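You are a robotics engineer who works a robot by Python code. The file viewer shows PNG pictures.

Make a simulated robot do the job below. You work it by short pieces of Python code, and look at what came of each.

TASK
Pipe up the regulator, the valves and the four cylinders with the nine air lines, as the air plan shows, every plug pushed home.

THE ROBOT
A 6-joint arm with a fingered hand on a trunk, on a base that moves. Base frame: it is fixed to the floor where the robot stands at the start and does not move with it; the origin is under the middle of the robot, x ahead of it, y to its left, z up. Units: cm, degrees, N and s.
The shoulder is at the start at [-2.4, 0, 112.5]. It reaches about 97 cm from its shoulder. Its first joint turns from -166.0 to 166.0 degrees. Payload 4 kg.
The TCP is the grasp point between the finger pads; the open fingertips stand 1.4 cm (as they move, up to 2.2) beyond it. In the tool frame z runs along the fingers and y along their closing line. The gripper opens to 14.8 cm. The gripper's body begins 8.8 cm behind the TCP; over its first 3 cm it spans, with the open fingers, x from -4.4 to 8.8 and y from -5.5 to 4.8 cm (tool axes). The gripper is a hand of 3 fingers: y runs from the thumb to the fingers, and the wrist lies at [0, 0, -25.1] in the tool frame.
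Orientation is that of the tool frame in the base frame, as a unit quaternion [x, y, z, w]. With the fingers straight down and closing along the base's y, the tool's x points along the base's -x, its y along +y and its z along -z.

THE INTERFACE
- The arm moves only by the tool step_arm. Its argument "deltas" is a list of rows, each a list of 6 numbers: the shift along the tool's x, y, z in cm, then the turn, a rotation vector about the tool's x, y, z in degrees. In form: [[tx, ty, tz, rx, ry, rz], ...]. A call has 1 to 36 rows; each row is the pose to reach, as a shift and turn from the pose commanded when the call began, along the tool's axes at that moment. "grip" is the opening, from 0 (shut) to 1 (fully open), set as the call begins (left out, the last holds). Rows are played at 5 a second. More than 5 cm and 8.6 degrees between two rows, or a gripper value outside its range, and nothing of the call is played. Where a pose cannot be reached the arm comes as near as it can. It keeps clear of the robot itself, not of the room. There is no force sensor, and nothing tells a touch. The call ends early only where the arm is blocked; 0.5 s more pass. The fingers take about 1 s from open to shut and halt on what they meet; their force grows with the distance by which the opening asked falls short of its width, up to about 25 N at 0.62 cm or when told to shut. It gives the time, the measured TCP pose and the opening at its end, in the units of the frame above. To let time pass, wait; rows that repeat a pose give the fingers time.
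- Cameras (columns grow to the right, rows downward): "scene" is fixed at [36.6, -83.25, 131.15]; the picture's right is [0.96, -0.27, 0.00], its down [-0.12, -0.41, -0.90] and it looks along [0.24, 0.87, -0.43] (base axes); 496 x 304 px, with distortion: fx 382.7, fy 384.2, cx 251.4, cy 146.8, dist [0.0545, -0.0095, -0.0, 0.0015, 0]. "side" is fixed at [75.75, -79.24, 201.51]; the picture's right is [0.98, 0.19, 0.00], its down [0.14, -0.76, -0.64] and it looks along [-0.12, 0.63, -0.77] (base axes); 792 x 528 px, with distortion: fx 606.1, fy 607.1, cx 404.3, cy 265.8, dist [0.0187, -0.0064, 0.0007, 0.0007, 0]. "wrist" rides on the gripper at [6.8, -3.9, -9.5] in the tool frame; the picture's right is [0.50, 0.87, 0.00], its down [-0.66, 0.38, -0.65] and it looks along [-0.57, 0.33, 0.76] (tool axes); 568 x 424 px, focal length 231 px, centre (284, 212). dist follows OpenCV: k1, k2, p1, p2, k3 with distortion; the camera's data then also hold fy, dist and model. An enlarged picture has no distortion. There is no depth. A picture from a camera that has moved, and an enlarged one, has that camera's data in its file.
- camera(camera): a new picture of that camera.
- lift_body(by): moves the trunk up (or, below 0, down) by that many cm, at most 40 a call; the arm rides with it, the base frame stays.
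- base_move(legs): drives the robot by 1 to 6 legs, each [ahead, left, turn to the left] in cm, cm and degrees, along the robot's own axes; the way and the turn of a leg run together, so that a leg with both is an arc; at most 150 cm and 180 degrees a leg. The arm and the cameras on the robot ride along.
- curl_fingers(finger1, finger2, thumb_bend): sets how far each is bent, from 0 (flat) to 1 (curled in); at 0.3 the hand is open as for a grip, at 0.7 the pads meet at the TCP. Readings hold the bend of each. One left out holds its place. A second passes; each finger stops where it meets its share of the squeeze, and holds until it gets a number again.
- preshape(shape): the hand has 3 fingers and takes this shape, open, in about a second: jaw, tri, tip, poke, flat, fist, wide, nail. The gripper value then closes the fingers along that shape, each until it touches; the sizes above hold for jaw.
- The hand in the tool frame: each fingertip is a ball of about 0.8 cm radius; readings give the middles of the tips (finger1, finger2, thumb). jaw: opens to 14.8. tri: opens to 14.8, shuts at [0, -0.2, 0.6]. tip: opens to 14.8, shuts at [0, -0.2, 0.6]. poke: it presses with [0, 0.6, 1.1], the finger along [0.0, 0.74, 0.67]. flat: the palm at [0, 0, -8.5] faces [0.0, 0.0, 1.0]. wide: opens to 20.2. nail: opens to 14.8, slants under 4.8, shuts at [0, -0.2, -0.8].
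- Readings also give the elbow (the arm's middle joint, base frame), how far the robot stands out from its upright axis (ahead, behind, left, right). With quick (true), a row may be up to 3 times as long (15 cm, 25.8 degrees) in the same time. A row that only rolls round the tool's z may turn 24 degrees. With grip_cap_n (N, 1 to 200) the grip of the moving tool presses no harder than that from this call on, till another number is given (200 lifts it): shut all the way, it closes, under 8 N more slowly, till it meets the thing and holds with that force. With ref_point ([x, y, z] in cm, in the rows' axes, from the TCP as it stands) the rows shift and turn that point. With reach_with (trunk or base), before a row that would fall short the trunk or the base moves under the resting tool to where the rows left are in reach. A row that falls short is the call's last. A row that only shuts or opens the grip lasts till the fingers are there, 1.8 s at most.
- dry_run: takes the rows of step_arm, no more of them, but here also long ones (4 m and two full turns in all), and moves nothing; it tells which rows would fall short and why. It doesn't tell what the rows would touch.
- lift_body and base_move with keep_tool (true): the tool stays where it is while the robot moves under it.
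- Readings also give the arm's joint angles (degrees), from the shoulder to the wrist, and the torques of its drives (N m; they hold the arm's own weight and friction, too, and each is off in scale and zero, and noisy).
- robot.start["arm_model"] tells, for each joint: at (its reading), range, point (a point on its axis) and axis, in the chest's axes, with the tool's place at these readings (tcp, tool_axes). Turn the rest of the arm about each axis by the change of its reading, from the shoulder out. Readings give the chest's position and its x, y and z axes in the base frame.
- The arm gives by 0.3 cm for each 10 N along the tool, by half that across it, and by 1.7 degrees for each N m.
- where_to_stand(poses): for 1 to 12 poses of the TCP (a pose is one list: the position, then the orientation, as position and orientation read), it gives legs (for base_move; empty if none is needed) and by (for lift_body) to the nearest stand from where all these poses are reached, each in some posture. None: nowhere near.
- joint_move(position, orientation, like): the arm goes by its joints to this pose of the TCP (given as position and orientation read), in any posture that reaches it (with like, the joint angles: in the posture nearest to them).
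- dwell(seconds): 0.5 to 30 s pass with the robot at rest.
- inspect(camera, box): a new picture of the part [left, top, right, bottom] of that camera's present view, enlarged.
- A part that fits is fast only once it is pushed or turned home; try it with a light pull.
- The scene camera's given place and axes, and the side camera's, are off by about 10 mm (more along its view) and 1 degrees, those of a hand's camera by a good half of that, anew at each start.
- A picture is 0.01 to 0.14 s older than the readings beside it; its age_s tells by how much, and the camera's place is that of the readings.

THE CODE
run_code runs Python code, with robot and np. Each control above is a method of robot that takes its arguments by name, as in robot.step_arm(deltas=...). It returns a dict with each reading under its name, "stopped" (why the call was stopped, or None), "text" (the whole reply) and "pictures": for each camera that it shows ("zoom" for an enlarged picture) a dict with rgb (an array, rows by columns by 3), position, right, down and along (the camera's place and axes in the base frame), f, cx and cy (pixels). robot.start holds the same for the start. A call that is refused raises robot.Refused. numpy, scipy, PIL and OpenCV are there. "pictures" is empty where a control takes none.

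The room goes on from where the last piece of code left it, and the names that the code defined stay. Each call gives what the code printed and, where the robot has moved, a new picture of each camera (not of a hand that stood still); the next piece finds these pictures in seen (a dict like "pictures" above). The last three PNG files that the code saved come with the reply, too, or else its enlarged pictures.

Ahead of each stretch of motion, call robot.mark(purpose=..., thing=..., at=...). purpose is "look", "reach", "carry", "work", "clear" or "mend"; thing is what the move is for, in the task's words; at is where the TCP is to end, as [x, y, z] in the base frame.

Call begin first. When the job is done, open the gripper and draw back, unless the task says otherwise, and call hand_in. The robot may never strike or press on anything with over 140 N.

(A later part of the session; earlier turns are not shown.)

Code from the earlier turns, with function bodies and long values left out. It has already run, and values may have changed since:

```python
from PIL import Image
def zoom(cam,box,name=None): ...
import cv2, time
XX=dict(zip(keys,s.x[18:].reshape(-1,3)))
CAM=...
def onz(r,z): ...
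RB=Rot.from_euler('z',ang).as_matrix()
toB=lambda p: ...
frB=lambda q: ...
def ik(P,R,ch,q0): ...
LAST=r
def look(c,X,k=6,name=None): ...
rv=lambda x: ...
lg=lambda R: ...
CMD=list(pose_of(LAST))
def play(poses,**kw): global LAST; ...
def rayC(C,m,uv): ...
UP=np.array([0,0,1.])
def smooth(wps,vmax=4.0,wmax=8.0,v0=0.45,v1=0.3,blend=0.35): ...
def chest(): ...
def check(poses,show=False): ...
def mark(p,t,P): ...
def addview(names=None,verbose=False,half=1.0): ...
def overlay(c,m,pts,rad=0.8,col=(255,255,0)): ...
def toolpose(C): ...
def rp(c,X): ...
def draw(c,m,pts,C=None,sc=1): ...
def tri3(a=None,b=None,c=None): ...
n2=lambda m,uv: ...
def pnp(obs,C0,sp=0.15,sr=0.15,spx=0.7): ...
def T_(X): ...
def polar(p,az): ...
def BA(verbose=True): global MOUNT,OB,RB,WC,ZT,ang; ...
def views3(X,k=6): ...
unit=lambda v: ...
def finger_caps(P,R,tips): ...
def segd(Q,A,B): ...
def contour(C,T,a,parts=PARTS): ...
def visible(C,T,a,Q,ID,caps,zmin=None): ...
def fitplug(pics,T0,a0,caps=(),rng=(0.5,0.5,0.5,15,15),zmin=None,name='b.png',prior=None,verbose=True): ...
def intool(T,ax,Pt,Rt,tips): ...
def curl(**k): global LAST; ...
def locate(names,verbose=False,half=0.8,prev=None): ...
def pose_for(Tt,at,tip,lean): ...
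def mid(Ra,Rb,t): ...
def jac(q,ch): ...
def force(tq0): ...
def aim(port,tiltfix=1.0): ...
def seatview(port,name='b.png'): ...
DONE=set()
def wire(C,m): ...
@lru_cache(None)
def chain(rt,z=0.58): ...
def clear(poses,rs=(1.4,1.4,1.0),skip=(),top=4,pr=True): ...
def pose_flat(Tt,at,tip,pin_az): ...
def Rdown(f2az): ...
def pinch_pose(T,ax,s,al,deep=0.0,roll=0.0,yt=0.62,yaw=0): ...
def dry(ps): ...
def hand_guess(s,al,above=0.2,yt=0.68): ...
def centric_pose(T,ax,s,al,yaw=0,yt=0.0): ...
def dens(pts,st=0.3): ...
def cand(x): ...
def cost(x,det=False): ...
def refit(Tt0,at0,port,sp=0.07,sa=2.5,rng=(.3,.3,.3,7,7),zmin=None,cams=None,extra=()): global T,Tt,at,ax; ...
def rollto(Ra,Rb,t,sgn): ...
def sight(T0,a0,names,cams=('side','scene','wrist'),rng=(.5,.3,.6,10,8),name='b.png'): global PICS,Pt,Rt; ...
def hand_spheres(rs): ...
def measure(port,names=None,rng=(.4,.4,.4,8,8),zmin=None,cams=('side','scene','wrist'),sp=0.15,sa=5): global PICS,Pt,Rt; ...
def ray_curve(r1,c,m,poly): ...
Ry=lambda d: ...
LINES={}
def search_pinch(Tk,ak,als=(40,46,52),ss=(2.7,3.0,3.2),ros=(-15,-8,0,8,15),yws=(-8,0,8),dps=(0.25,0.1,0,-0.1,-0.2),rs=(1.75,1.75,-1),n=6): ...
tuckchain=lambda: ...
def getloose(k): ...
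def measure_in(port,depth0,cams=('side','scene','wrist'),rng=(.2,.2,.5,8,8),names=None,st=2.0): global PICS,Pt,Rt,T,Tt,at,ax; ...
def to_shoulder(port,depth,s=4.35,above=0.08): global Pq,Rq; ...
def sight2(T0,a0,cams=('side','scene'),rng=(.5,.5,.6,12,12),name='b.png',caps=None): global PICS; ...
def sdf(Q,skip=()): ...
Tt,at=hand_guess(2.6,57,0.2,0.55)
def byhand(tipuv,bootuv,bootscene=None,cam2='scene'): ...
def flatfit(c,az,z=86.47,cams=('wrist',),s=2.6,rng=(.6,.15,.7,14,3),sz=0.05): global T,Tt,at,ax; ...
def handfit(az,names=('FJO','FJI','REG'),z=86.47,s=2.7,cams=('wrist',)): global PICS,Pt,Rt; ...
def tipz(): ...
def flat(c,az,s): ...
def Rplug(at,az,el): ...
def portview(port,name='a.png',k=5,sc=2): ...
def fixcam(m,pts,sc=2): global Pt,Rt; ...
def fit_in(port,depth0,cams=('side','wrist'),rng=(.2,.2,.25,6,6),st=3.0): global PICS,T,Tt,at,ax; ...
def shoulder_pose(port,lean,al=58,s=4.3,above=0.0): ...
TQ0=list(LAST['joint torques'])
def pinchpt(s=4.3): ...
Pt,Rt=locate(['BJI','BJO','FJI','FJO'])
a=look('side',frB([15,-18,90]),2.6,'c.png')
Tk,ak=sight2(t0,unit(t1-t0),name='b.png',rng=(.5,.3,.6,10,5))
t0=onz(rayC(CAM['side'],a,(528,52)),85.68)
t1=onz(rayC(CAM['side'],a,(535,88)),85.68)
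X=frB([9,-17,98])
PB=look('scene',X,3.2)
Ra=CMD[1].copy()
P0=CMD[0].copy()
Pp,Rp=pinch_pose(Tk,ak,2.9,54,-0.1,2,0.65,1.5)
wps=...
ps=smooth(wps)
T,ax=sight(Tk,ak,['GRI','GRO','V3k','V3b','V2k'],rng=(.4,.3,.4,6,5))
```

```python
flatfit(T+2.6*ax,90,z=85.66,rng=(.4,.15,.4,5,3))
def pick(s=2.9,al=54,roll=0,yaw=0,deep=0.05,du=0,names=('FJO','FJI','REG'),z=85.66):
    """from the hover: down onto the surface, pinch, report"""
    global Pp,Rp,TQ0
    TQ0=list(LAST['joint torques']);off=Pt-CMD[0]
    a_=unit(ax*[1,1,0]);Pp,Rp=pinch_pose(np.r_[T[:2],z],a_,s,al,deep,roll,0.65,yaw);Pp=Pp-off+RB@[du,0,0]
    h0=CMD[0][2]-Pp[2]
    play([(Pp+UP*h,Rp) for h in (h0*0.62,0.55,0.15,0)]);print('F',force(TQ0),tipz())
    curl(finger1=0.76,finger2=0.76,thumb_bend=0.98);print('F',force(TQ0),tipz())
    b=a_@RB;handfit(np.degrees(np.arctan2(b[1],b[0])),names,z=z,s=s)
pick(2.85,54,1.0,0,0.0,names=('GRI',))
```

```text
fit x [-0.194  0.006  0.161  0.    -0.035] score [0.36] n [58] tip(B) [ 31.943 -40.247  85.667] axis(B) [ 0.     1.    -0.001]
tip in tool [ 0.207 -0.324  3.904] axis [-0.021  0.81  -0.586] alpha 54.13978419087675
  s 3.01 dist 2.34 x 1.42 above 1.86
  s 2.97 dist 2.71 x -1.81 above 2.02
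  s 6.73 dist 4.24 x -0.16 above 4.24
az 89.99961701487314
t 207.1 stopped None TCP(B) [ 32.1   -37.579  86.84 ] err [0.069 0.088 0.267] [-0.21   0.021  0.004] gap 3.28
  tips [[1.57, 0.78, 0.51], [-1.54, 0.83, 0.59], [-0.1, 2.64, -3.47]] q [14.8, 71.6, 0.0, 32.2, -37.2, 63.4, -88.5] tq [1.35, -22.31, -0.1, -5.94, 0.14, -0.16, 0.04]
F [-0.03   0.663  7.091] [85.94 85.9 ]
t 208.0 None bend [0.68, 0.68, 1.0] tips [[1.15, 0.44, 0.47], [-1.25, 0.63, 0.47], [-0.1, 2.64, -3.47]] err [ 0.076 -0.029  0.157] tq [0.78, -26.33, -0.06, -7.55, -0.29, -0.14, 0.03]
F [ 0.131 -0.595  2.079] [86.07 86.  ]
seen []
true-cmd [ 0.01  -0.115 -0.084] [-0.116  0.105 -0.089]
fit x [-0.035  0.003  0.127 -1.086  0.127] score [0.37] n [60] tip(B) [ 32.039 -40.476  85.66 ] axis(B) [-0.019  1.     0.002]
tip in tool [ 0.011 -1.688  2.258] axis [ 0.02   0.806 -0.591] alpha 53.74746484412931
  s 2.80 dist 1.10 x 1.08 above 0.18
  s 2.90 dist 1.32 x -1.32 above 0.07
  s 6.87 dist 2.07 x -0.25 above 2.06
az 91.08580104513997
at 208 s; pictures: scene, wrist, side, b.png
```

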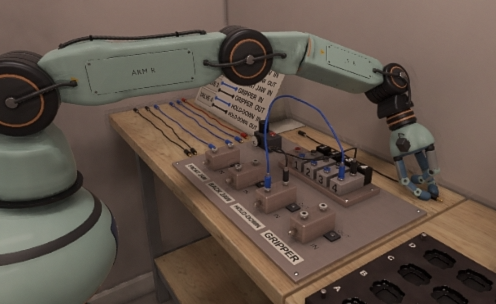

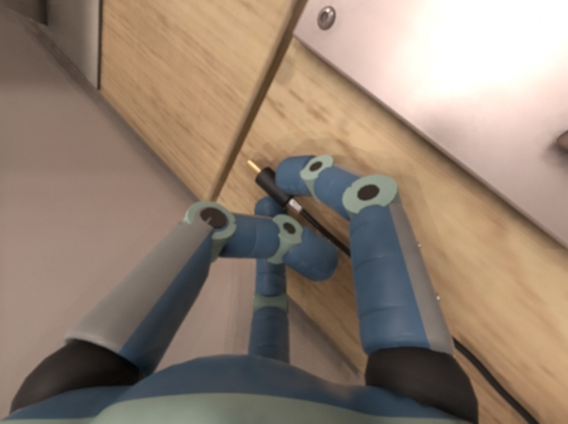

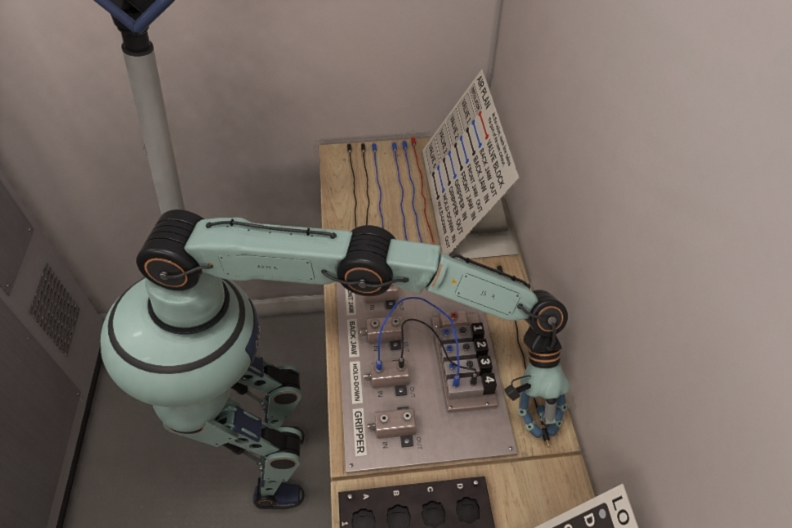

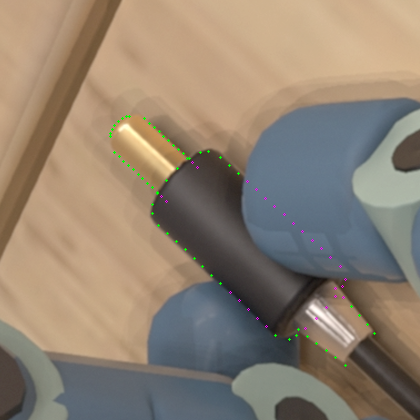

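```python
for al in (54,60):
  Tt_,at_=hand_guess(2.9,al,0.2,0.55)
  for lean in (-45,-50,-55,-62,-70,60,70):
    ps=[pose_for(Tt_,at_,XX['V3k']+h*UP,lean) for h in (3,2,1,0,-0.8)]
    print(al,lean,end=' ');clear(ps,(1.4,1.4,-1),skip=('portV3k',),top=5);q,e=ik(ps[-1][0],ps[-1][1],chest(),np.array([30,70,0,40,30,100,-140.] if lean<0 else [0,50,0,70,-50,75,136.]));print('      ik',q.round(),round(e,3))
```

```text
54 -45 clear: wrist-25-wall -1.31 @0 | f1m-linek1 -0.80 @4 | f1m-plugV4k 0.16 @4 | thm-sol4 1.08 @4 | f1d-lineb2 1.18 @0
      ik [  26.   80.    0.   12.   24.  126. -154.] 5.353
54 -50 clear: f1m-linek1 -0.91 @4 | wrist-25-wall 0.05 @0 | f1m-plugV4k 0.43 @4 | f1m-lineb2 0.97 @1 | thm-sol4 1.08 @4
      ik [  27.   80.    0.   12.   28.  125. -150.] 4.741
54 -55 clear: f1m-linek1 -1.04 @4 | f1m-plugV4k 0.72 @4 | f1m-lineb2 0.72 @0 | f1m-plugV4b 0.96 @4 | thm-sol4 1.08 @4
      ik [  28.   80.    0.   12.   31.  124. -146.] 4.039
54 -62 clear: f1m-linek1 -0.99 @4 | f1m-lineb2 0.33 @4 | thm-plugV4k 0.68 @4 | f1m-plugV4b 0.75 @4 | thm-sol4 1.08 @4
      ik [  30.   81.    0.   12.   36.  122. -140.] 2.919
54 -70 clear: f1m-linek1 -0.83 @4 | f1m-lineb2 -0.20 @4 | thm-plugV4k 0.17 @3 | f1m-plugV4b 0.65 @4 | thm-sol4 1.08 @4
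      ik [  32.   81.    0.   12.   40.  120. -134.] 1.461
54 60 clear: thm-sol2 1.08 @4 | f1dT-sol3 1.26 @4 | thp-sol1 1.57 @4 | f1dT-sol4 2.02 @4 | f2dT-portV3b 2.11 @4
      ik [  0.  59.   0.  58. -45.  90. 134.] 0.0
54 70 clear: thm-sol2 1.08 @4 | f1dT-sol3 1.23 @4 | thp-sol1 1.44 @4 | thm-portV2k 1.78 @4 | f2dT-portV3b 2.02 @4
      ik [ -1.  54.   0.  70. -50.  81. 135.] 0.0
60 -45 clear: wrist-25-wall -2.31 @0 | f1m-linek1 -0.94 @4 | f1m-plugV4k -0.17 @4 | thm-sol4 0.51 @4 | f1d-lineb2 1.29 @0
      ik [  26.   81.    0.   12.   27.  130. -153.] 6.748
60 -50 clear: wrist-25-wall -0.86 @0 | f1m-linek1 -0.84 @3 | f1m-plugV4k 0.11 @4 | thm-sol4 0.51 @4 | f1m-lineb2 1.09 @1
      ik [  28.   82.    0.   12.   31.  128. -149.] 6.084
60 -55 clear: f1m-linek1 -0.85 @4 | f1m-plugV4k 0.42 @4 | thm-sol4 0.51 @4 | wrist-25-wall 0.71 @0 | f1m-lineb2 0.84 @1
      ik [  29.   82.    0.   12.   35.  127. -144.] 5.325
60 -62 clear: f1m-linek1 -0.91 @4 | f1m-lineb2 0.49 @2 | thm-sol4 0.51 @4 | thm-plugV4k 0.54 @4 | f1m-plugV4b 0.67 @4
      ik [  31.   82.    0.   12.   40.  125. -139.] 4.118
60 -70 clear: f1m-linek1 -0.99 @4 | f1m-lineb2 -0.04 @3 | thm-plugV4k -0.01 @4 | f1m-plugV4b 0.42 @4 | thm-sol4 0.51 @4
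      ik [  32.   83.    0.   12.   44.  123. -133.] 2.553
60 60 clear: thm-sol2 0.51 @4 | thp-sol1 0.94 @4 | f1dT-sol3 1.27 @4 | thm-portV2k 1.80 @4 | thm-V2 1.94 @4
      ik [ -1.  63.   0.  54. -48.  95. 135.] 0.0
60 70 clear: thm-sol2 0.51 @4 | thp-sol1 0.77 @4 | f1dT-sol3 1.24 @4 | thm-portV2k 1.31 @4 | thm-V2 1.76 @4
      ik [ -2.  57.   0.  67. -54.  85. 136.] 0.0
at 208 s; pictures: none, as the robot has not moved
```

```python
Ph,Rh=pose_for(Tt,at,XX['V3k']+0.9*UP,65)
mark('carry','rear black line, first plug to V3 black port',Ph)
wps=[(CMD[0]+RB@[-0.5,0.3,5],CMD[1]),(frB([25,-33,104]),Rplug(at,78,5)),(frB([15.8,-26.5,111]),Rplug(at,60,0))]
ps=smooth(wps,vmax=3.0);ok=check(ps);clear(ps[2:],(1.4,1.4,-1),top=5,skip=('table',))
if ok:
    play(ps)
    a=look('side',frB([29,-3,86]),5,'a.png');c=zoom('wrist',[190,110,360,237],'c.png')
```

```text
rows 13 ik err 0.00 min [  9.  33.   0.  35. -37.  63. -88.] max [ 15.  70.   0.  69. -31.  86. -61.] end [  9.  33.   0.  69. -32.  86. -61.]
clear: wrist-25-wall 1.91 @0 | f1m-lineb2 5.00 @9 | f1m-sol4 5.14 @0 | f1m-linek1 6.54 @2 | f1d-board 6.81 @0
t 211.0 stopped None TCP(B) [ 15.762 -26.45  111.08 ] err [-0.038  0.05   0.08 ] [ 0.139 -0.116 -0.058] gap 3.21
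  tips [[1.24, 0.58, 0.5], [-1.08, 0.77, 0.46], [-0.1, 2.64, -3.47]] q [8.9, 32.3, 0.0, 69.0, -32.3, 86.6, -60.8] tq [1.3, -20.81, -0.56, -8.34, -0.54, 0.21, 0.04]
at 212 s; pictures: scene, wrist, side, a.png, c.png
```

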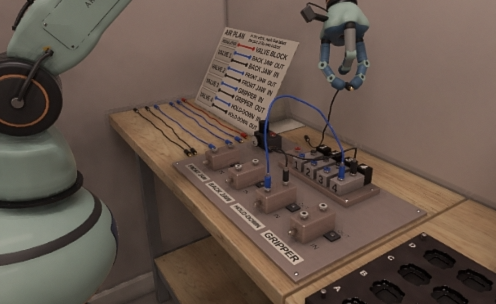

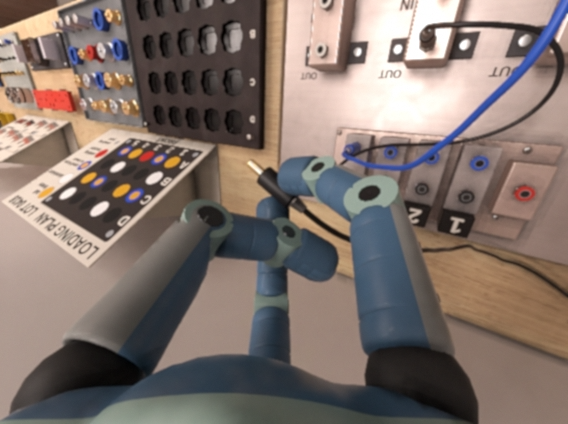

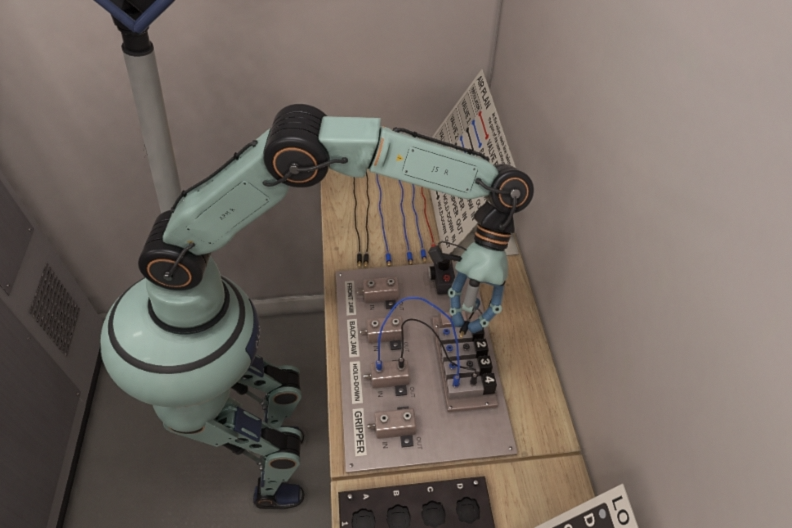

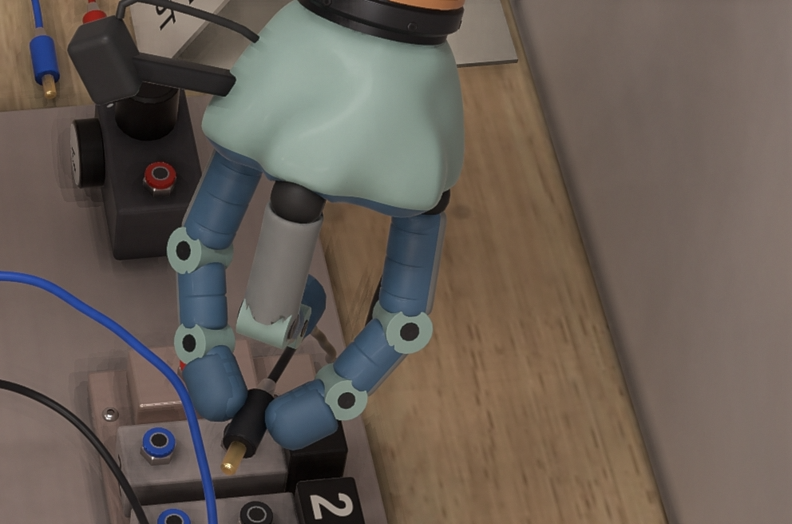

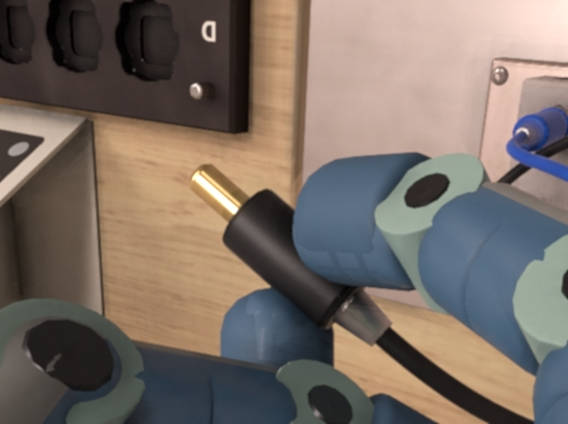

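```python
b=look('scene',frB([29,-3,87]),6,'a.png');Image.fromarray(cv2.resize(b['rgb'],None,fx=2,fy=2,interpolation=cv2.INTER_CUBIC)).save('a.png')
c=zoom('wrist',[400,200,568,325],'c.png')
```

```text
at 212 s; pictures: a.png, c.png
```

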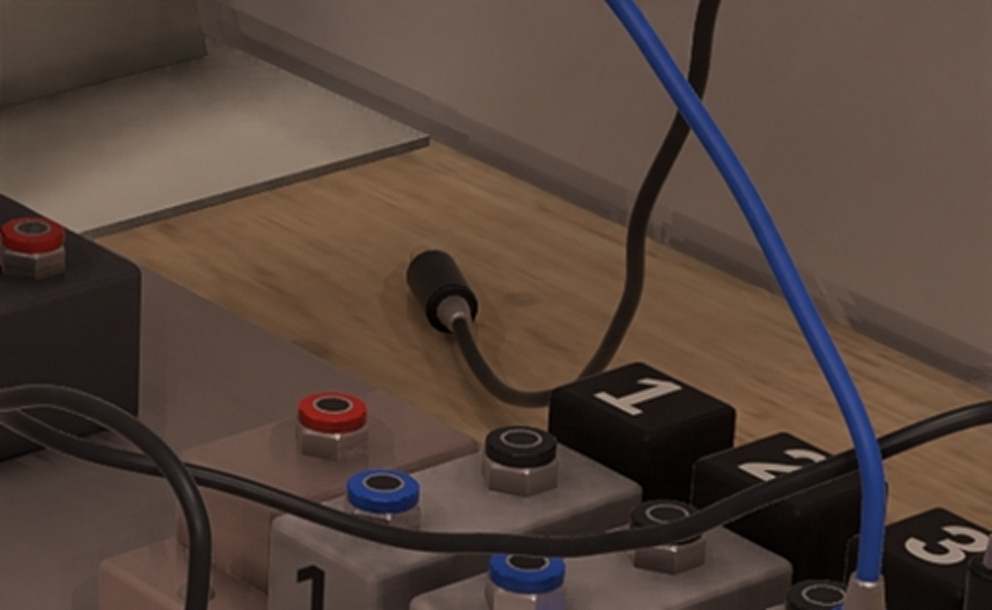

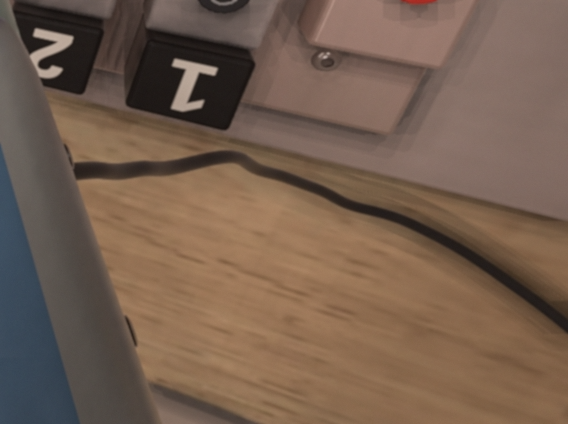

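```python
t1=onz(rayC(CAM['scene'],b,(229,159)),85.66);t0=onz(rayC(CAM['scene'],b,(208,128)),85.66);print(toB(t0),toB(t1))
PICS={'scene':b};a0=unit(t1-t0);T0=t1-4.4*a0
TB,aB=fitplug([(CAM['scene'],b)],T0,a0,[],rng=(.4,.1,.8,10,2),prior=lambda T,a:0.5*(((T+2.4*a)[2]-85.66)/.03)**2+0.5*(np.degrees(a[2])/1)**2)
print('az',np.degrees(np.arctan2(*(aB@RB)[1::-1])))
for al in (50,56):
    P,R=pinch_pose(TB,aB,2.9,al,-0.1,0,0.65,0);clear([(P,R)],(1.85,1.85,-1),skip=('table',));print(ik(P,R,chest(),np.array([10,60,0,50,30,60,70.])))
```

```text
[31.72   2.789 85.66 ] [30.029 -0.721 85.66 ]
fit x [-0.077  0.01   0.438  2.042 -0.421] score [0.51] n [62] tip(B) [31.856  2.796 85.679] axis(B) [-0.466 -0.885 -0.007]
az -117.76842977522237
clear: f2m-board 0.25 @0 | cam-wall 1.17 @0 | f2p-reg 3.75 @0 | palm-VBb 4.89 @0
(array([ 8.766, 52.12 ,  0.   , 77.041, 60.259, 46.273, 64.601]), np.float64(2.6207154608225634e-06))
clear: f2m-board 0.45 @0 | cam-wall 0.62 @0 | f2p-reg 3.96 @0 | f2p-portREG 5.58 @0
(array([ 6.891, 51.379,  0.   , 75.3  , 50.641, 44.345, 74.236]), np.float64(1.99232207172933e-06))
at 212 s; pictures: b.png
```

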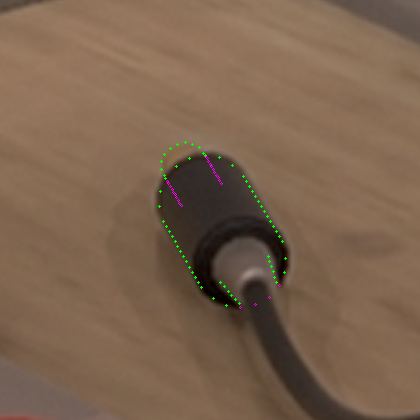

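```python
Ph,Rh=pose_for(Tt,at,XX['V3k']+1.2*UP,70);Ph=Ph-RB@[0.05,-0.1,0.05]
wps=[(frB([21,-22,109]),Rplug(at,55,45)),(frB([24,-18,107]),Rplug(at,5,70)),(frB([23.5,-17.5,105.5]),Rplug(at,-50,70)),(frB([21.5,-19,101.5]),Rplug(at,-100,80)),(Ph+RB@[0.3,0.8,2.2],Rh),(Ph,Rh)]
ps=smooth(wps,vmax=3.0);ok=check(ps,True);clear(ps,(1.4,1.4,-1),top=5,skip=('table',));print(ok)
```

```text
rows 31 ik err 0.00 min [ -3.  16.   0.  68. -50.  19. -76.] max [ 22.  51.   0. 104.  33.  85. 135.] end [ -1.  51.   0.  71. -50.  81. 135.]
[[ 10.  32.   0.  69. -29.  85. -62.]
 [ 12.  31.   0.  68. -23.  83. -64.]
 [ 14.  30.   0.  68. -15.  80. -66.]
 [ 16.  30.   0.  68.  -8.  77. -69.]
 [ 18.  29.   0.  69.   0.  74. -73.]
 [ 20.  29.   0.  70.   8.  72. -76.]
 [ 21.  28.   0.  74.  14.  67. -75.]
 [ 22.  26.   0.  78.  17.  62. -71.]
 [ 22.  24.   0.  83.  20.  56. -66.]
 [ 21.  22.   0.  87.  23.  49. -62.]
 [ 21.  21.   0.  92.  26.  43. -58.]
 [ 20.  19.   0.  96.  29.  36. -54.]
 [ 19.  18.   0. 100.  33.  29. -50.]
 [ 17.  17.   0. 102.  29.  24. -39.]
 [ 14.  16.   0. 103.  16.  20. -18.]
 [ 12.  16.   0. 104.  -2.  19.   6.]
 [ 10.  17.   0. 103. -18.  20.  31.]
 [  7.  17.   0. 102. -30.  24.  50.]
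 [  5.  19.   0. 101. -37.  29.  64.]
 [  3.  20.   0.  99. -41.  35.  75.]
 [  2.  22.   0.  96. -44.  40.  85.]
 [  0.  25.   0.  94. -47.  46.  94.]
 [ -1.  27.   0.  91. -48.  52. 101.]
 [ -2.  30.   0.  88. -48.  57. 108.]
 [ -3.  33.   0.  84. -47.  63. 113.]
 [ -3.  37.   0.  80. -46.  69. 118.]
 [ -3.  40.   0.  75. -45.  75. 123.]
 [ -2.  45.   0.  73. -47.  79. 129.]
 [ -2.  49.   0.  71. -49.  82. 133.]
 [ -1.  50.   0.  71. -49.  82. 134.]
 [ -1.  51.   0.  71. -50.  81. 135.]]
clear: f2d-linek1 2.72 @30 | f1dT-plugV4k 2.87 @30 | thm-sol2 3.00 @30 | f1dT-sol3 3.12 @30 | thm-sol1 3.24 @30
True
at 212 s; pictures: none, as the robot has not moved
```

```python
wps=[(frB([21,-22,109]),Rplug(at,55,45)),(frB([24,-18,107]),Rplug(at,5,64)),(frB([23.5,-17.5,105.5]),Rplug(at,-50,63)),(frB([21.5,-19,101.5]),Rplug(at,-100,78)),(Ph+RB@[0.3,0.8,2.2],Rh),(Ph,Rh)]
ps=smooth(wps,vmax=3.0);assert check(ps)
play(ps)
measure('V3k',sp=0.35,sa=10,rng=(.6,.6,.5,14,14))
```

```text
rows 31 ik err 0.00 min [ -2.  18.   0.  68. -50.  29. -76.] max [ 21.  51.   0.  98.  22.  85. 135.] end [ -1.  51.   0.  71. -50.  81. 135.]
t 218.2 stopped None TCP(B) [ 19.016 -22.447  94.79 ] err [-0.065  0.06   0.011] [-0.074  0.158  0.003] gap 3.2
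  tips [[1.24, 0.58, 0.5], [-1.08, 0.77, 0.46], [-0.1, 2.64, -3.47]] q [-1.1, 51.2, 0.0, 71.1, -49.8, 81.3, 135.0] tq [0.68, -24.4, -0.12, -6.89, -0.66, 0.3, 0.08]
seen ['V3k', 'V3b', 'V2k', 'V2b', 'V1k']
pnp 5 maxerr 0.30 bad []
true-cmd [ 0.023 -0.099  0.031] [-0.152  0.076  0.055]
fit x [-0.142 -0.143 -0.055 -8.867 -2.704] score [0.33, 0.49, 0.38] n [45, 69, 59] tip(B) [ 18.783 -23.363  92.076] axis(B) [-0.045 -0.15   0.988]
tip in tool [-0.086 -1.723  2.274] axis [ 0.031  0.89  -0.455] alpha 62.926964179131154
  s 2.90 dist 1.35 x 1.24 above 0.53
  s 3.01 dist 1.19 x -1.09 above 0.48
  s 6.50 dist 3.13 x -0.21 above 3.13
moved in hand [-0.097 -0.035  0.016] 9.190762557349665  tip-port [-0.117  0.035  1.143] tilt [-2.594 -8.603]
at 218 s; pictures: scene, wrist, side, b.png
```

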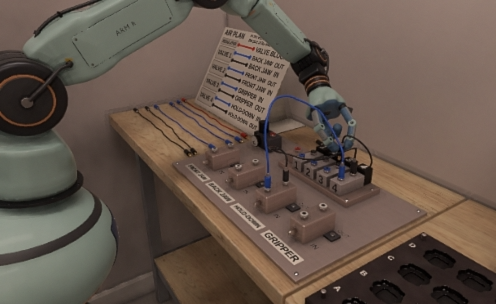

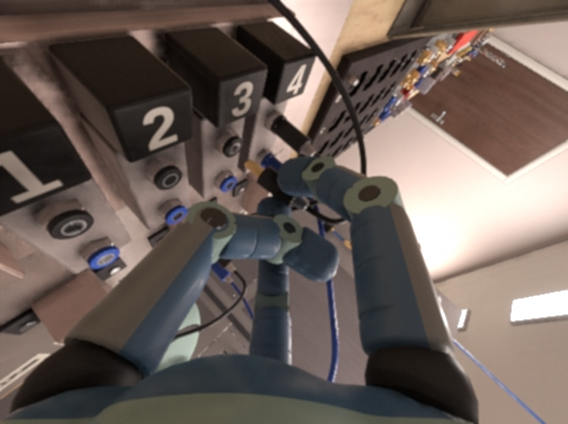

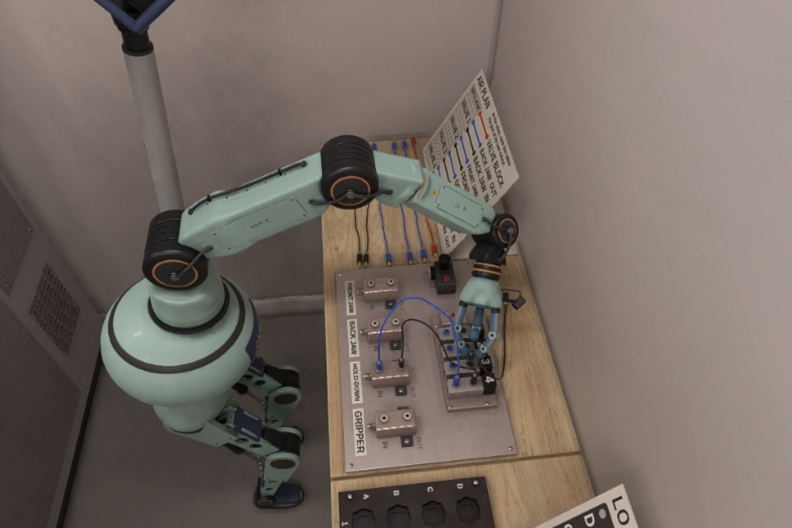

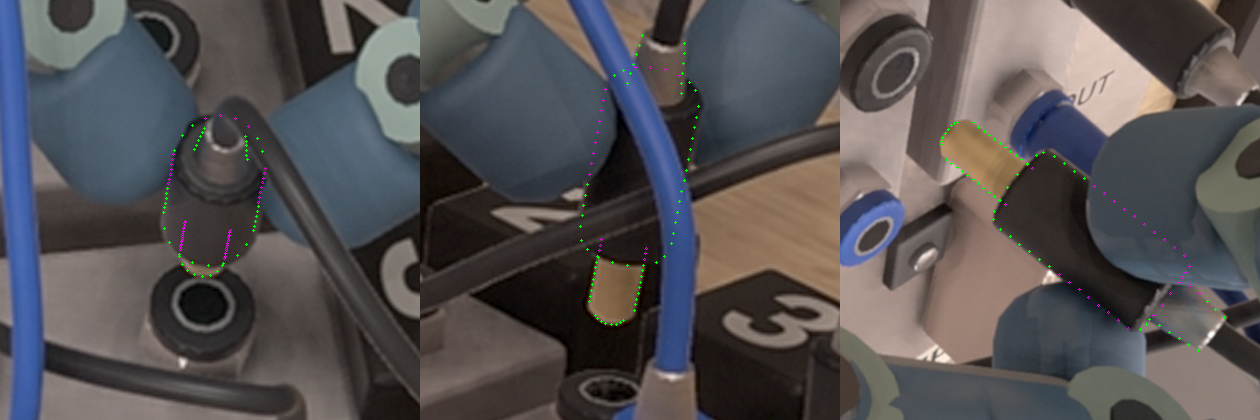

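```python
P0i,R0i=aim('V3k');print((P0i-CMD[0])@RB,lg(R0i@CMD[1].T)@RB)
ps=[((CMD[0]+P0i+0.6*UP)/2,mid(CMD[1],R0i,0.55)),(P0i+0.3*UP,R0i)];check(ps);clear(ps+[(P0i-0.8*UP,R0i)],(1.4,1.4,-1),skip=('portV3k',))
play(ps);TQ0=list(LAST['joint torques'])
measure('V3k',sp=0.15,sa=4,rng=(.3,.3,.3,6,6))
```

```text
[ 0.236  0.36  -1.319] [-8.639  2.605  0.   ]
rows 2 ik err 0.00 min [ -3.  54.   0.  67. -55.  85. 137.] max [ -2.  57.   0.  69. -53.  88. 138.] end [ -3.  57.   0.  67. -55.  88. 138.]
clear: thm-sol2 0.14 @2 | thp-sol1 0.30 @2 | f1dT-sol3 1.15 @2 | thm-portV2k 1.30 @2
t 219.1 stopped None TCP(B) [ 19.195 -22.136  93.76 ] err [-0.122  0.011 -0.   ] [-0.08  -0.138 -0.034] gap 3.15
  tips [[1.21, 0.68, 0.51], [-1.08, 0.77, 0.46], [-0.1, 2.64, -3.47]] q [-3.2, 57.1, 0.0, 66.6, -55.4, 87.9, 138.5] tq [0.54, -24.17, -0.05, -7.03, -0.76, 0.53, 0.06]
seen ['V3k', 'V3b']
pnp 2 maxerr 0.34 bad []
true-cmd [ 0.096 -0.102  0.   ] [-0.135 -0.127 -0.005]
fit x [0.02  0.055 0.015 0.716 0.215] score [0.42, 0.44, 0.39] n [49, 71, 59] tip(B) [ 19.029 -23.401  91.203] axis(B) [0.    0.012 1.   ]
tip in tool [-0.04  -1.721  2.248] axis [ 0.03   0.884 -0.467] alpha 62.18068131155185
  s 2.97 dist 1.23 x 1.16 above 0.42
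  s 3.01 dist 1.20 x -1.13 above 0.42
  s 6.52 dist 3.03 x -0.26 above 3.02
moved in hand [ 0.046  0.002 -0.026] 0.7472900654457865  tip-port [ 0.129 -0.003  0.27 ] tilt [0.004 0.701]
at 219 s; pictures: scene, wrist, side, b.png
```

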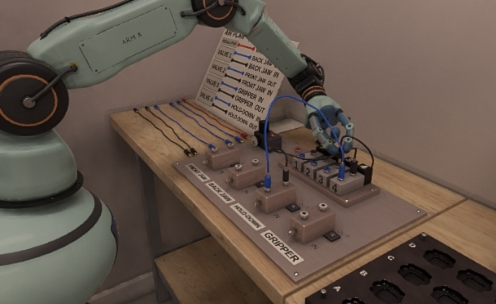

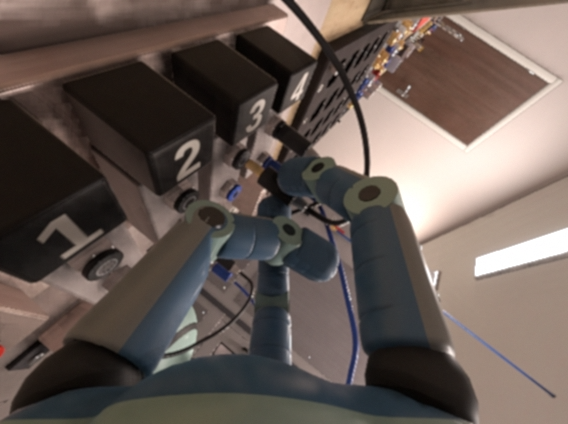

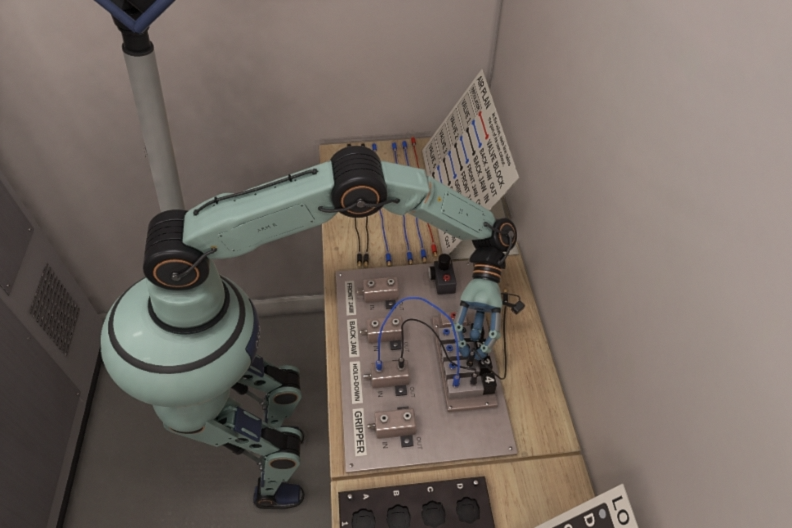

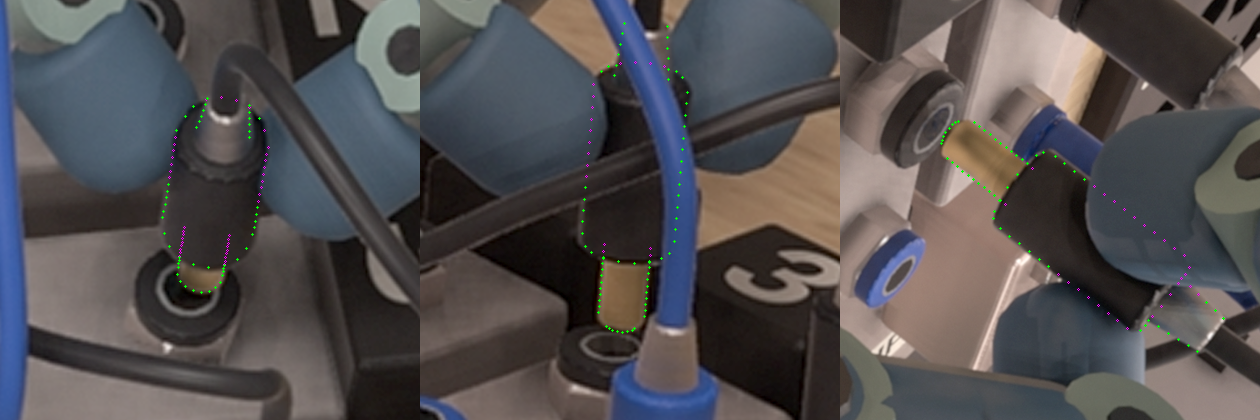

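```python
P0i,R0i=aim('V3k',0);fw=unit(R0i[:,2]*[1,1,0])
mark('work','black line plug into V3 black port',P0i-1.2*UP)
play([(P0i+UP*h+fw*f,R0i) for h,f in ((0.2,0),(0,0),(-0.25,0),(-0.5,0.04),(-0.7,0.08))])
print('F',force(TQ0))
Pt,Rt=locate(['V3b','V2b','V2k','V1k','V1b']);fit_in('V3k',0.45,cams=('side','scene','wrist'),st=4)
```

```text
t 220.4 stopped None TCP(B) [ 19.226 -22.24   92.84 ] err [ 0.065 -0.02   0.05 ] [-0.179  0.061  0.001] gap 3.24
  tips [[1.13, 0.81, 0.46], [-0.94, 0.75, 0.56], [0.08, 2.62, -3.71]] q [-3.1, 57.8, 0.0, 66.8, -55.5, 87.4, 139.2] tq [0.19, -23.26, -0.29, -6.58, -0.39, 0.12, 0.17]
F [-0.183 -0.476  2.183]
seen ['V3b']
pnp 1 maxerr 0.08 bad []
true-cmd [ 0.014 -0.165  0.167] [-0.137 -0.078  0.087]
fit x [-0.101  0.002  0.047 -7.173  1.253] score [0.19, 0.37, 0.32] n [40, 55, 43] tip(B) [ 18.876 -23.351  90.54 ] axis(B) [ 0.022 -0.124  0.992]
tip in tool [-0.022 -1.691  2.002] axis [ 0.097  0.93  -0.355] alpha 69.21763621816748
  s 2.98 dist 1.03 x 0.86 above 0.55
  s 2.69 dist 1.28 x -1.18 above 0.47
  s 6.05 dist 3.83 x -0.48 above 3.78
tip-port [-0.024  0.048 -0.393] tilt [ 1.243 -7.116]
at 220 s; pictures: scene, wrist, side, b.png
```

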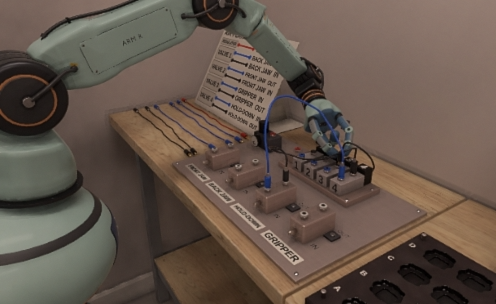

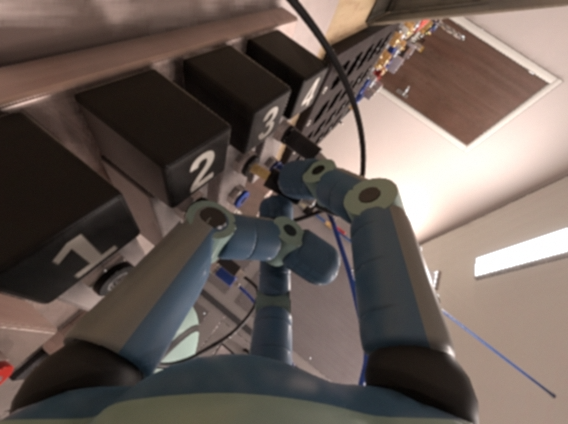

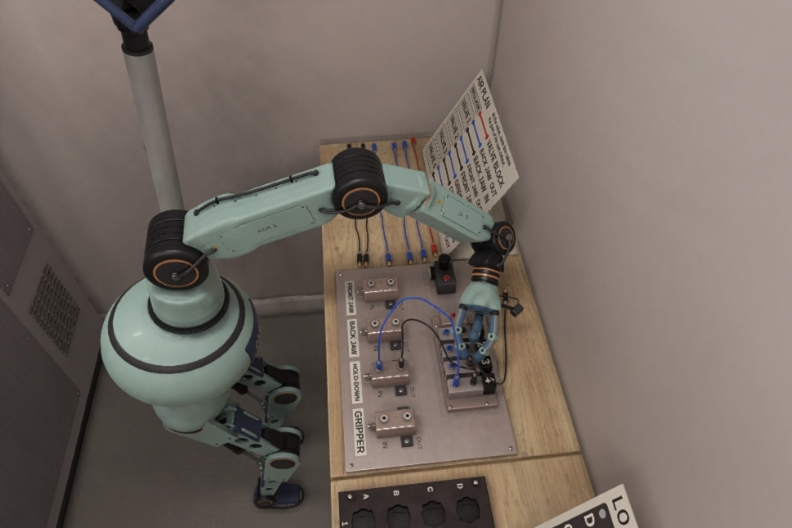

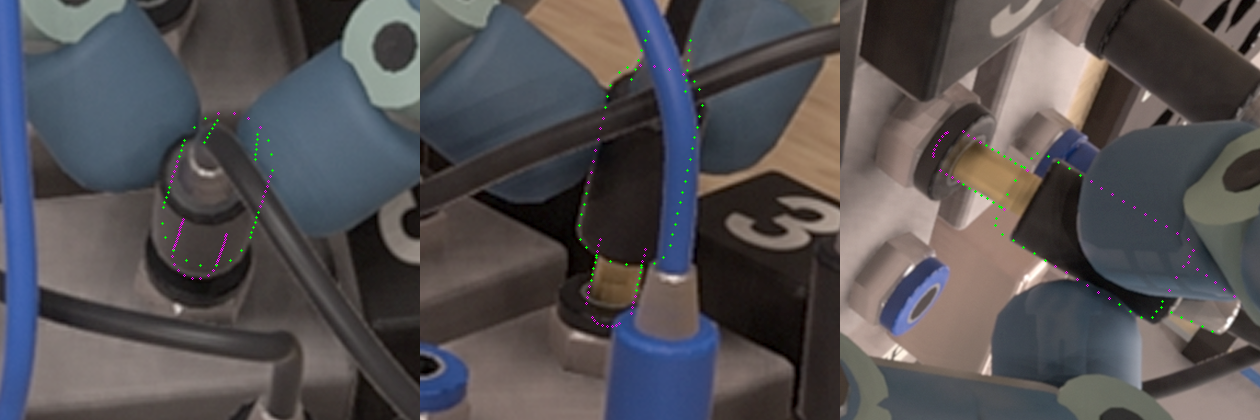

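```python
a0=unit(RB@np.array([-0.06,-0.18,1]));T0=XX['V3k']-0.15*UP
caps=[(A,B,r-0.12) for A,B,r in finger_caps(Pt,Rt,LAST['fingertips'])]
T,ax=fitplug([(CAM[c],PICS[c]) for c in ('side','scene','wrist')],T0,a0,caps,rng=(.25,.25,.25,7,7),zmin=XX['V3k'][2]+.08)
Tt,at=intool(T,ax,Pt,Rt,LAST['fingertips']);print('tip-port',(T-XX['V3k'])@RB,'tilt',np.degrees(ax@RB)[:2])
m=portview('V3k')
```

```text
fit x [-0.064 -0.104 -0.069 -1.277 -0.861] score [0.27, 0.37, 0.42] n [54, 57, 48] tip(B) [ 18.818 -23.422  90.705] axis(B) [-0.074 -0.199  0.977]
tip in tool [-0.046 -1.504  2.004] axis [ 0.033  0.966 -0.257] alpha 75.09089706633429
  s 2.67 dist 1.41 x 1.09 above 0.90
  s 2.52 dist 1.27 x -0.98 above 0.81
  s 5.46 dist 4.46 x -0.06 above 4.46
tip-port [-0.082 -0.023 -0.229] tilt [ -4.235 -11.376]
at 220 s; pictures: b.png, a.png
```

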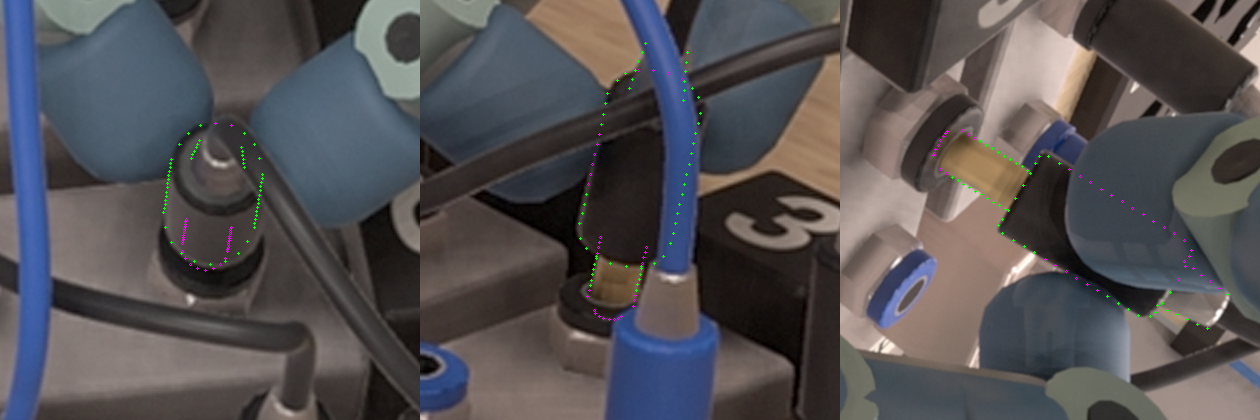

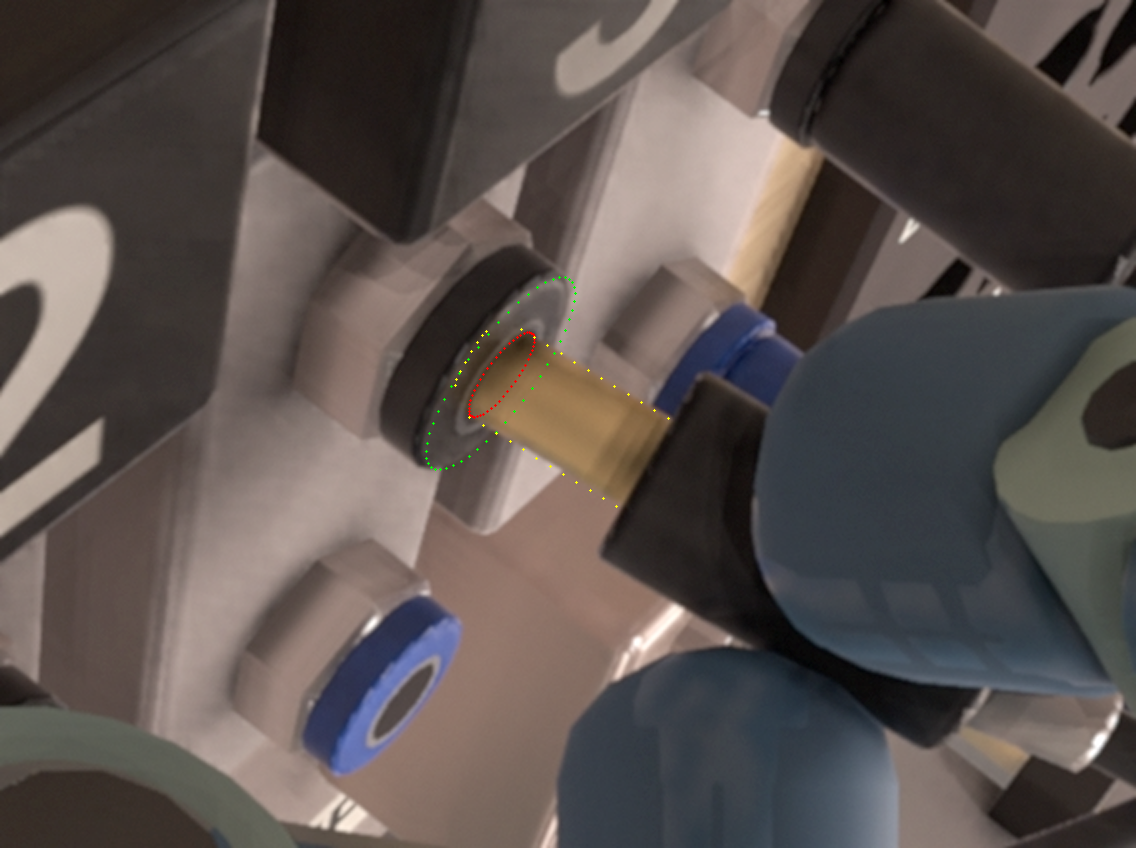

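```python
d=(XX['V3k']-(T+2.6*ax))*[1,1,0];print(d@RB)
P1=CMD[0]+d*0.95
play([(CMD[0]+d*0.5,R0i),(P1,R0i)])
print('F',force(TQ0))
Pt,Rt=locate(['V3b','V2b','V2k','V1k','V1b']);fit_in('V3k',0.3,cams=('side','scene','wrist'),st=8,rng=(.2,.2,.3,9,9))
```

```text
[0.274 0.54  0.   ]
t 221.1 stopped None TCP(B) [ 19.516 -21.837  92.96 ] err [ 0.096 -0.13   0.17 ] [-0.08  -0.138 -0.034] gap 3.17
  tips [[1.06, 0.74, 0.48], [-0.92, 0.71, 0.51], [-0.01, 2.68, -3.55]] q [-3.4, 58.2, 0.0, 65.9, -55.3, 87.9, 138.9] tq [-0.38, -23.77, 0.15, -6.91, -0.47, 0.46, 0.06]
F [ 0.164 -1.517  0.452]
seen ['V3b']
pnp 1 maxerr 0.02 bad []
true-cmd [ 0.056 -0.252  0.13 ] [-0.112 -0.131  0.113]
fit x [-0.061  0.008  0.08  -3.119  1.552] score [0.34, 0.38, 0.43] n [52, 64, 44] tip(B) [ 18.875 -23.394  90.715] axis(B) [ 0.027 -0.054  0.998]
tip in tool [-0.136 -1.247  2.389] axis [ 0.078  0.905 -0.418] alpha 65.26549661946474
  s 2.69 dist 1.34 x 0.98 above 0.90
  s 2.50 dist 1.32 x -0.98 above 0.88
  s 6.05 dist 3.76 x -0.35 above 3.73
tip-port [-0.024  0.005 -0.218] tilt [ 1.549 -3.114]
at 221 s; pictures: scene, wrist, side, b.png
```

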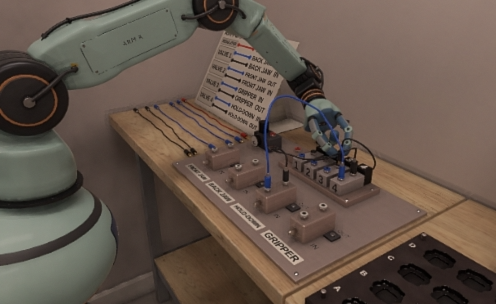

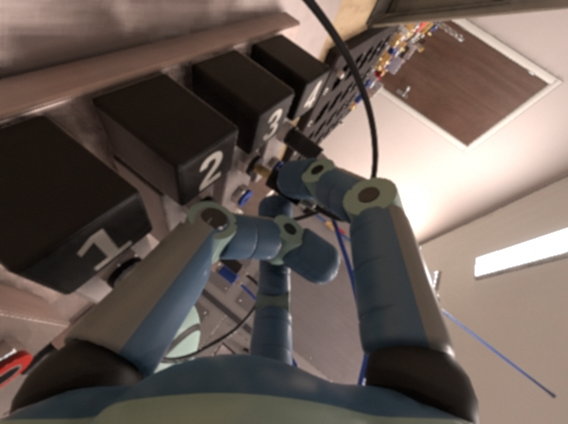

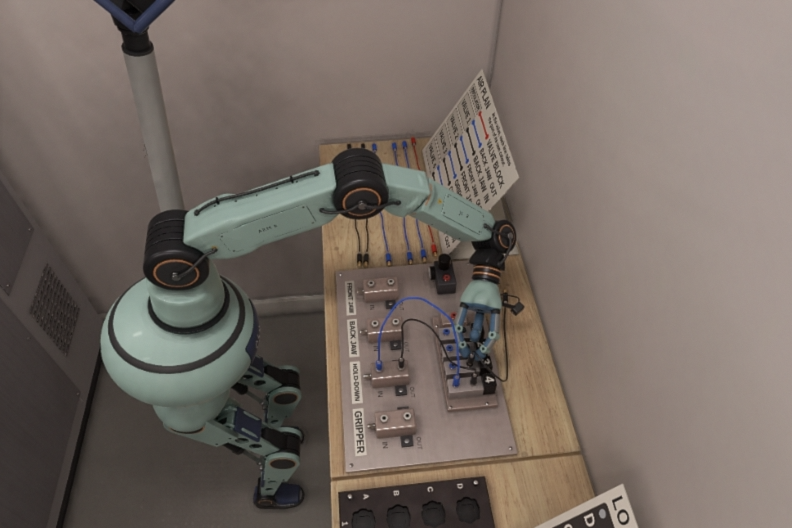

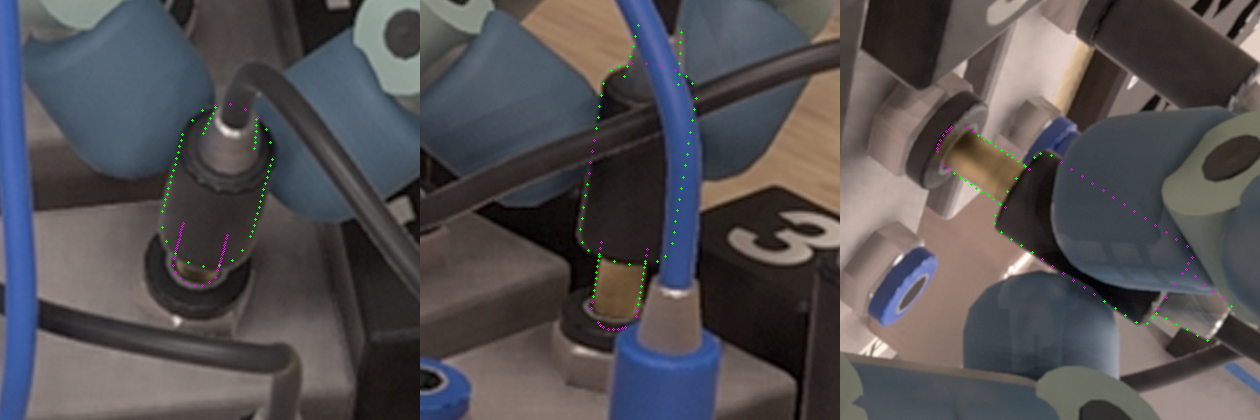

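```python
pv=Pt+Rt@np.array([0,0.72,0.5])+0.85*unit(Rt[:,2]*[1,1,0])
def tilted(P,R,pv,deg):
    W=rv(Rt[:,0]*deg);return pv+W@(P-pv),W@R
for dg in (0,-4,-8,4):
    P,R=tilted(Pt,Rt,pv,dg);print(dg,'tilt',round(np.degrees(np.arccos(-R[2,2]))),end=' ');clear([(P-h*UP,R) for h in (0,0.6)],(1.3,1.3,-1),skip=('portV3k',))
b=look('scene',frB([21,-17,92]),6);Image.fromarray(cv2.resize(b['rgb'],None,fx=2,fy=2,interpolation=cv2.INTER_CUBIC)).save('a.png');c=zoom('wrist',[80,100,300,264],'c.png')
```

```text
0 tilt 63 clear: thm-sol2 -0.21 @1 | thp-sol1 -0.04 @1 | f1dT-sol3 0.76 @1 | thm-V2 1.09 @1
-4 tilt 67 clear: thm-sol2 -0.65 @1 | thp-sol1 -0.56 @1 | thm-V2 0.66 @1 | f1dT-sol3 0.71 @1
-8 tilt 71 clear: thm-sol2 -1.08 @1 | thp-sol1 -1.07 @1 | thm-V2 0.24 @1 | thp-V1 0.40 @1
4 tilt 59 clear: thm-sol2 0.24 @1 | thm-sol1 0.47 @1 | f1dT-sol3 0.81 @1 | thm-V2 1.52 @1
at 221 s; pictures: a.png, c.png
```

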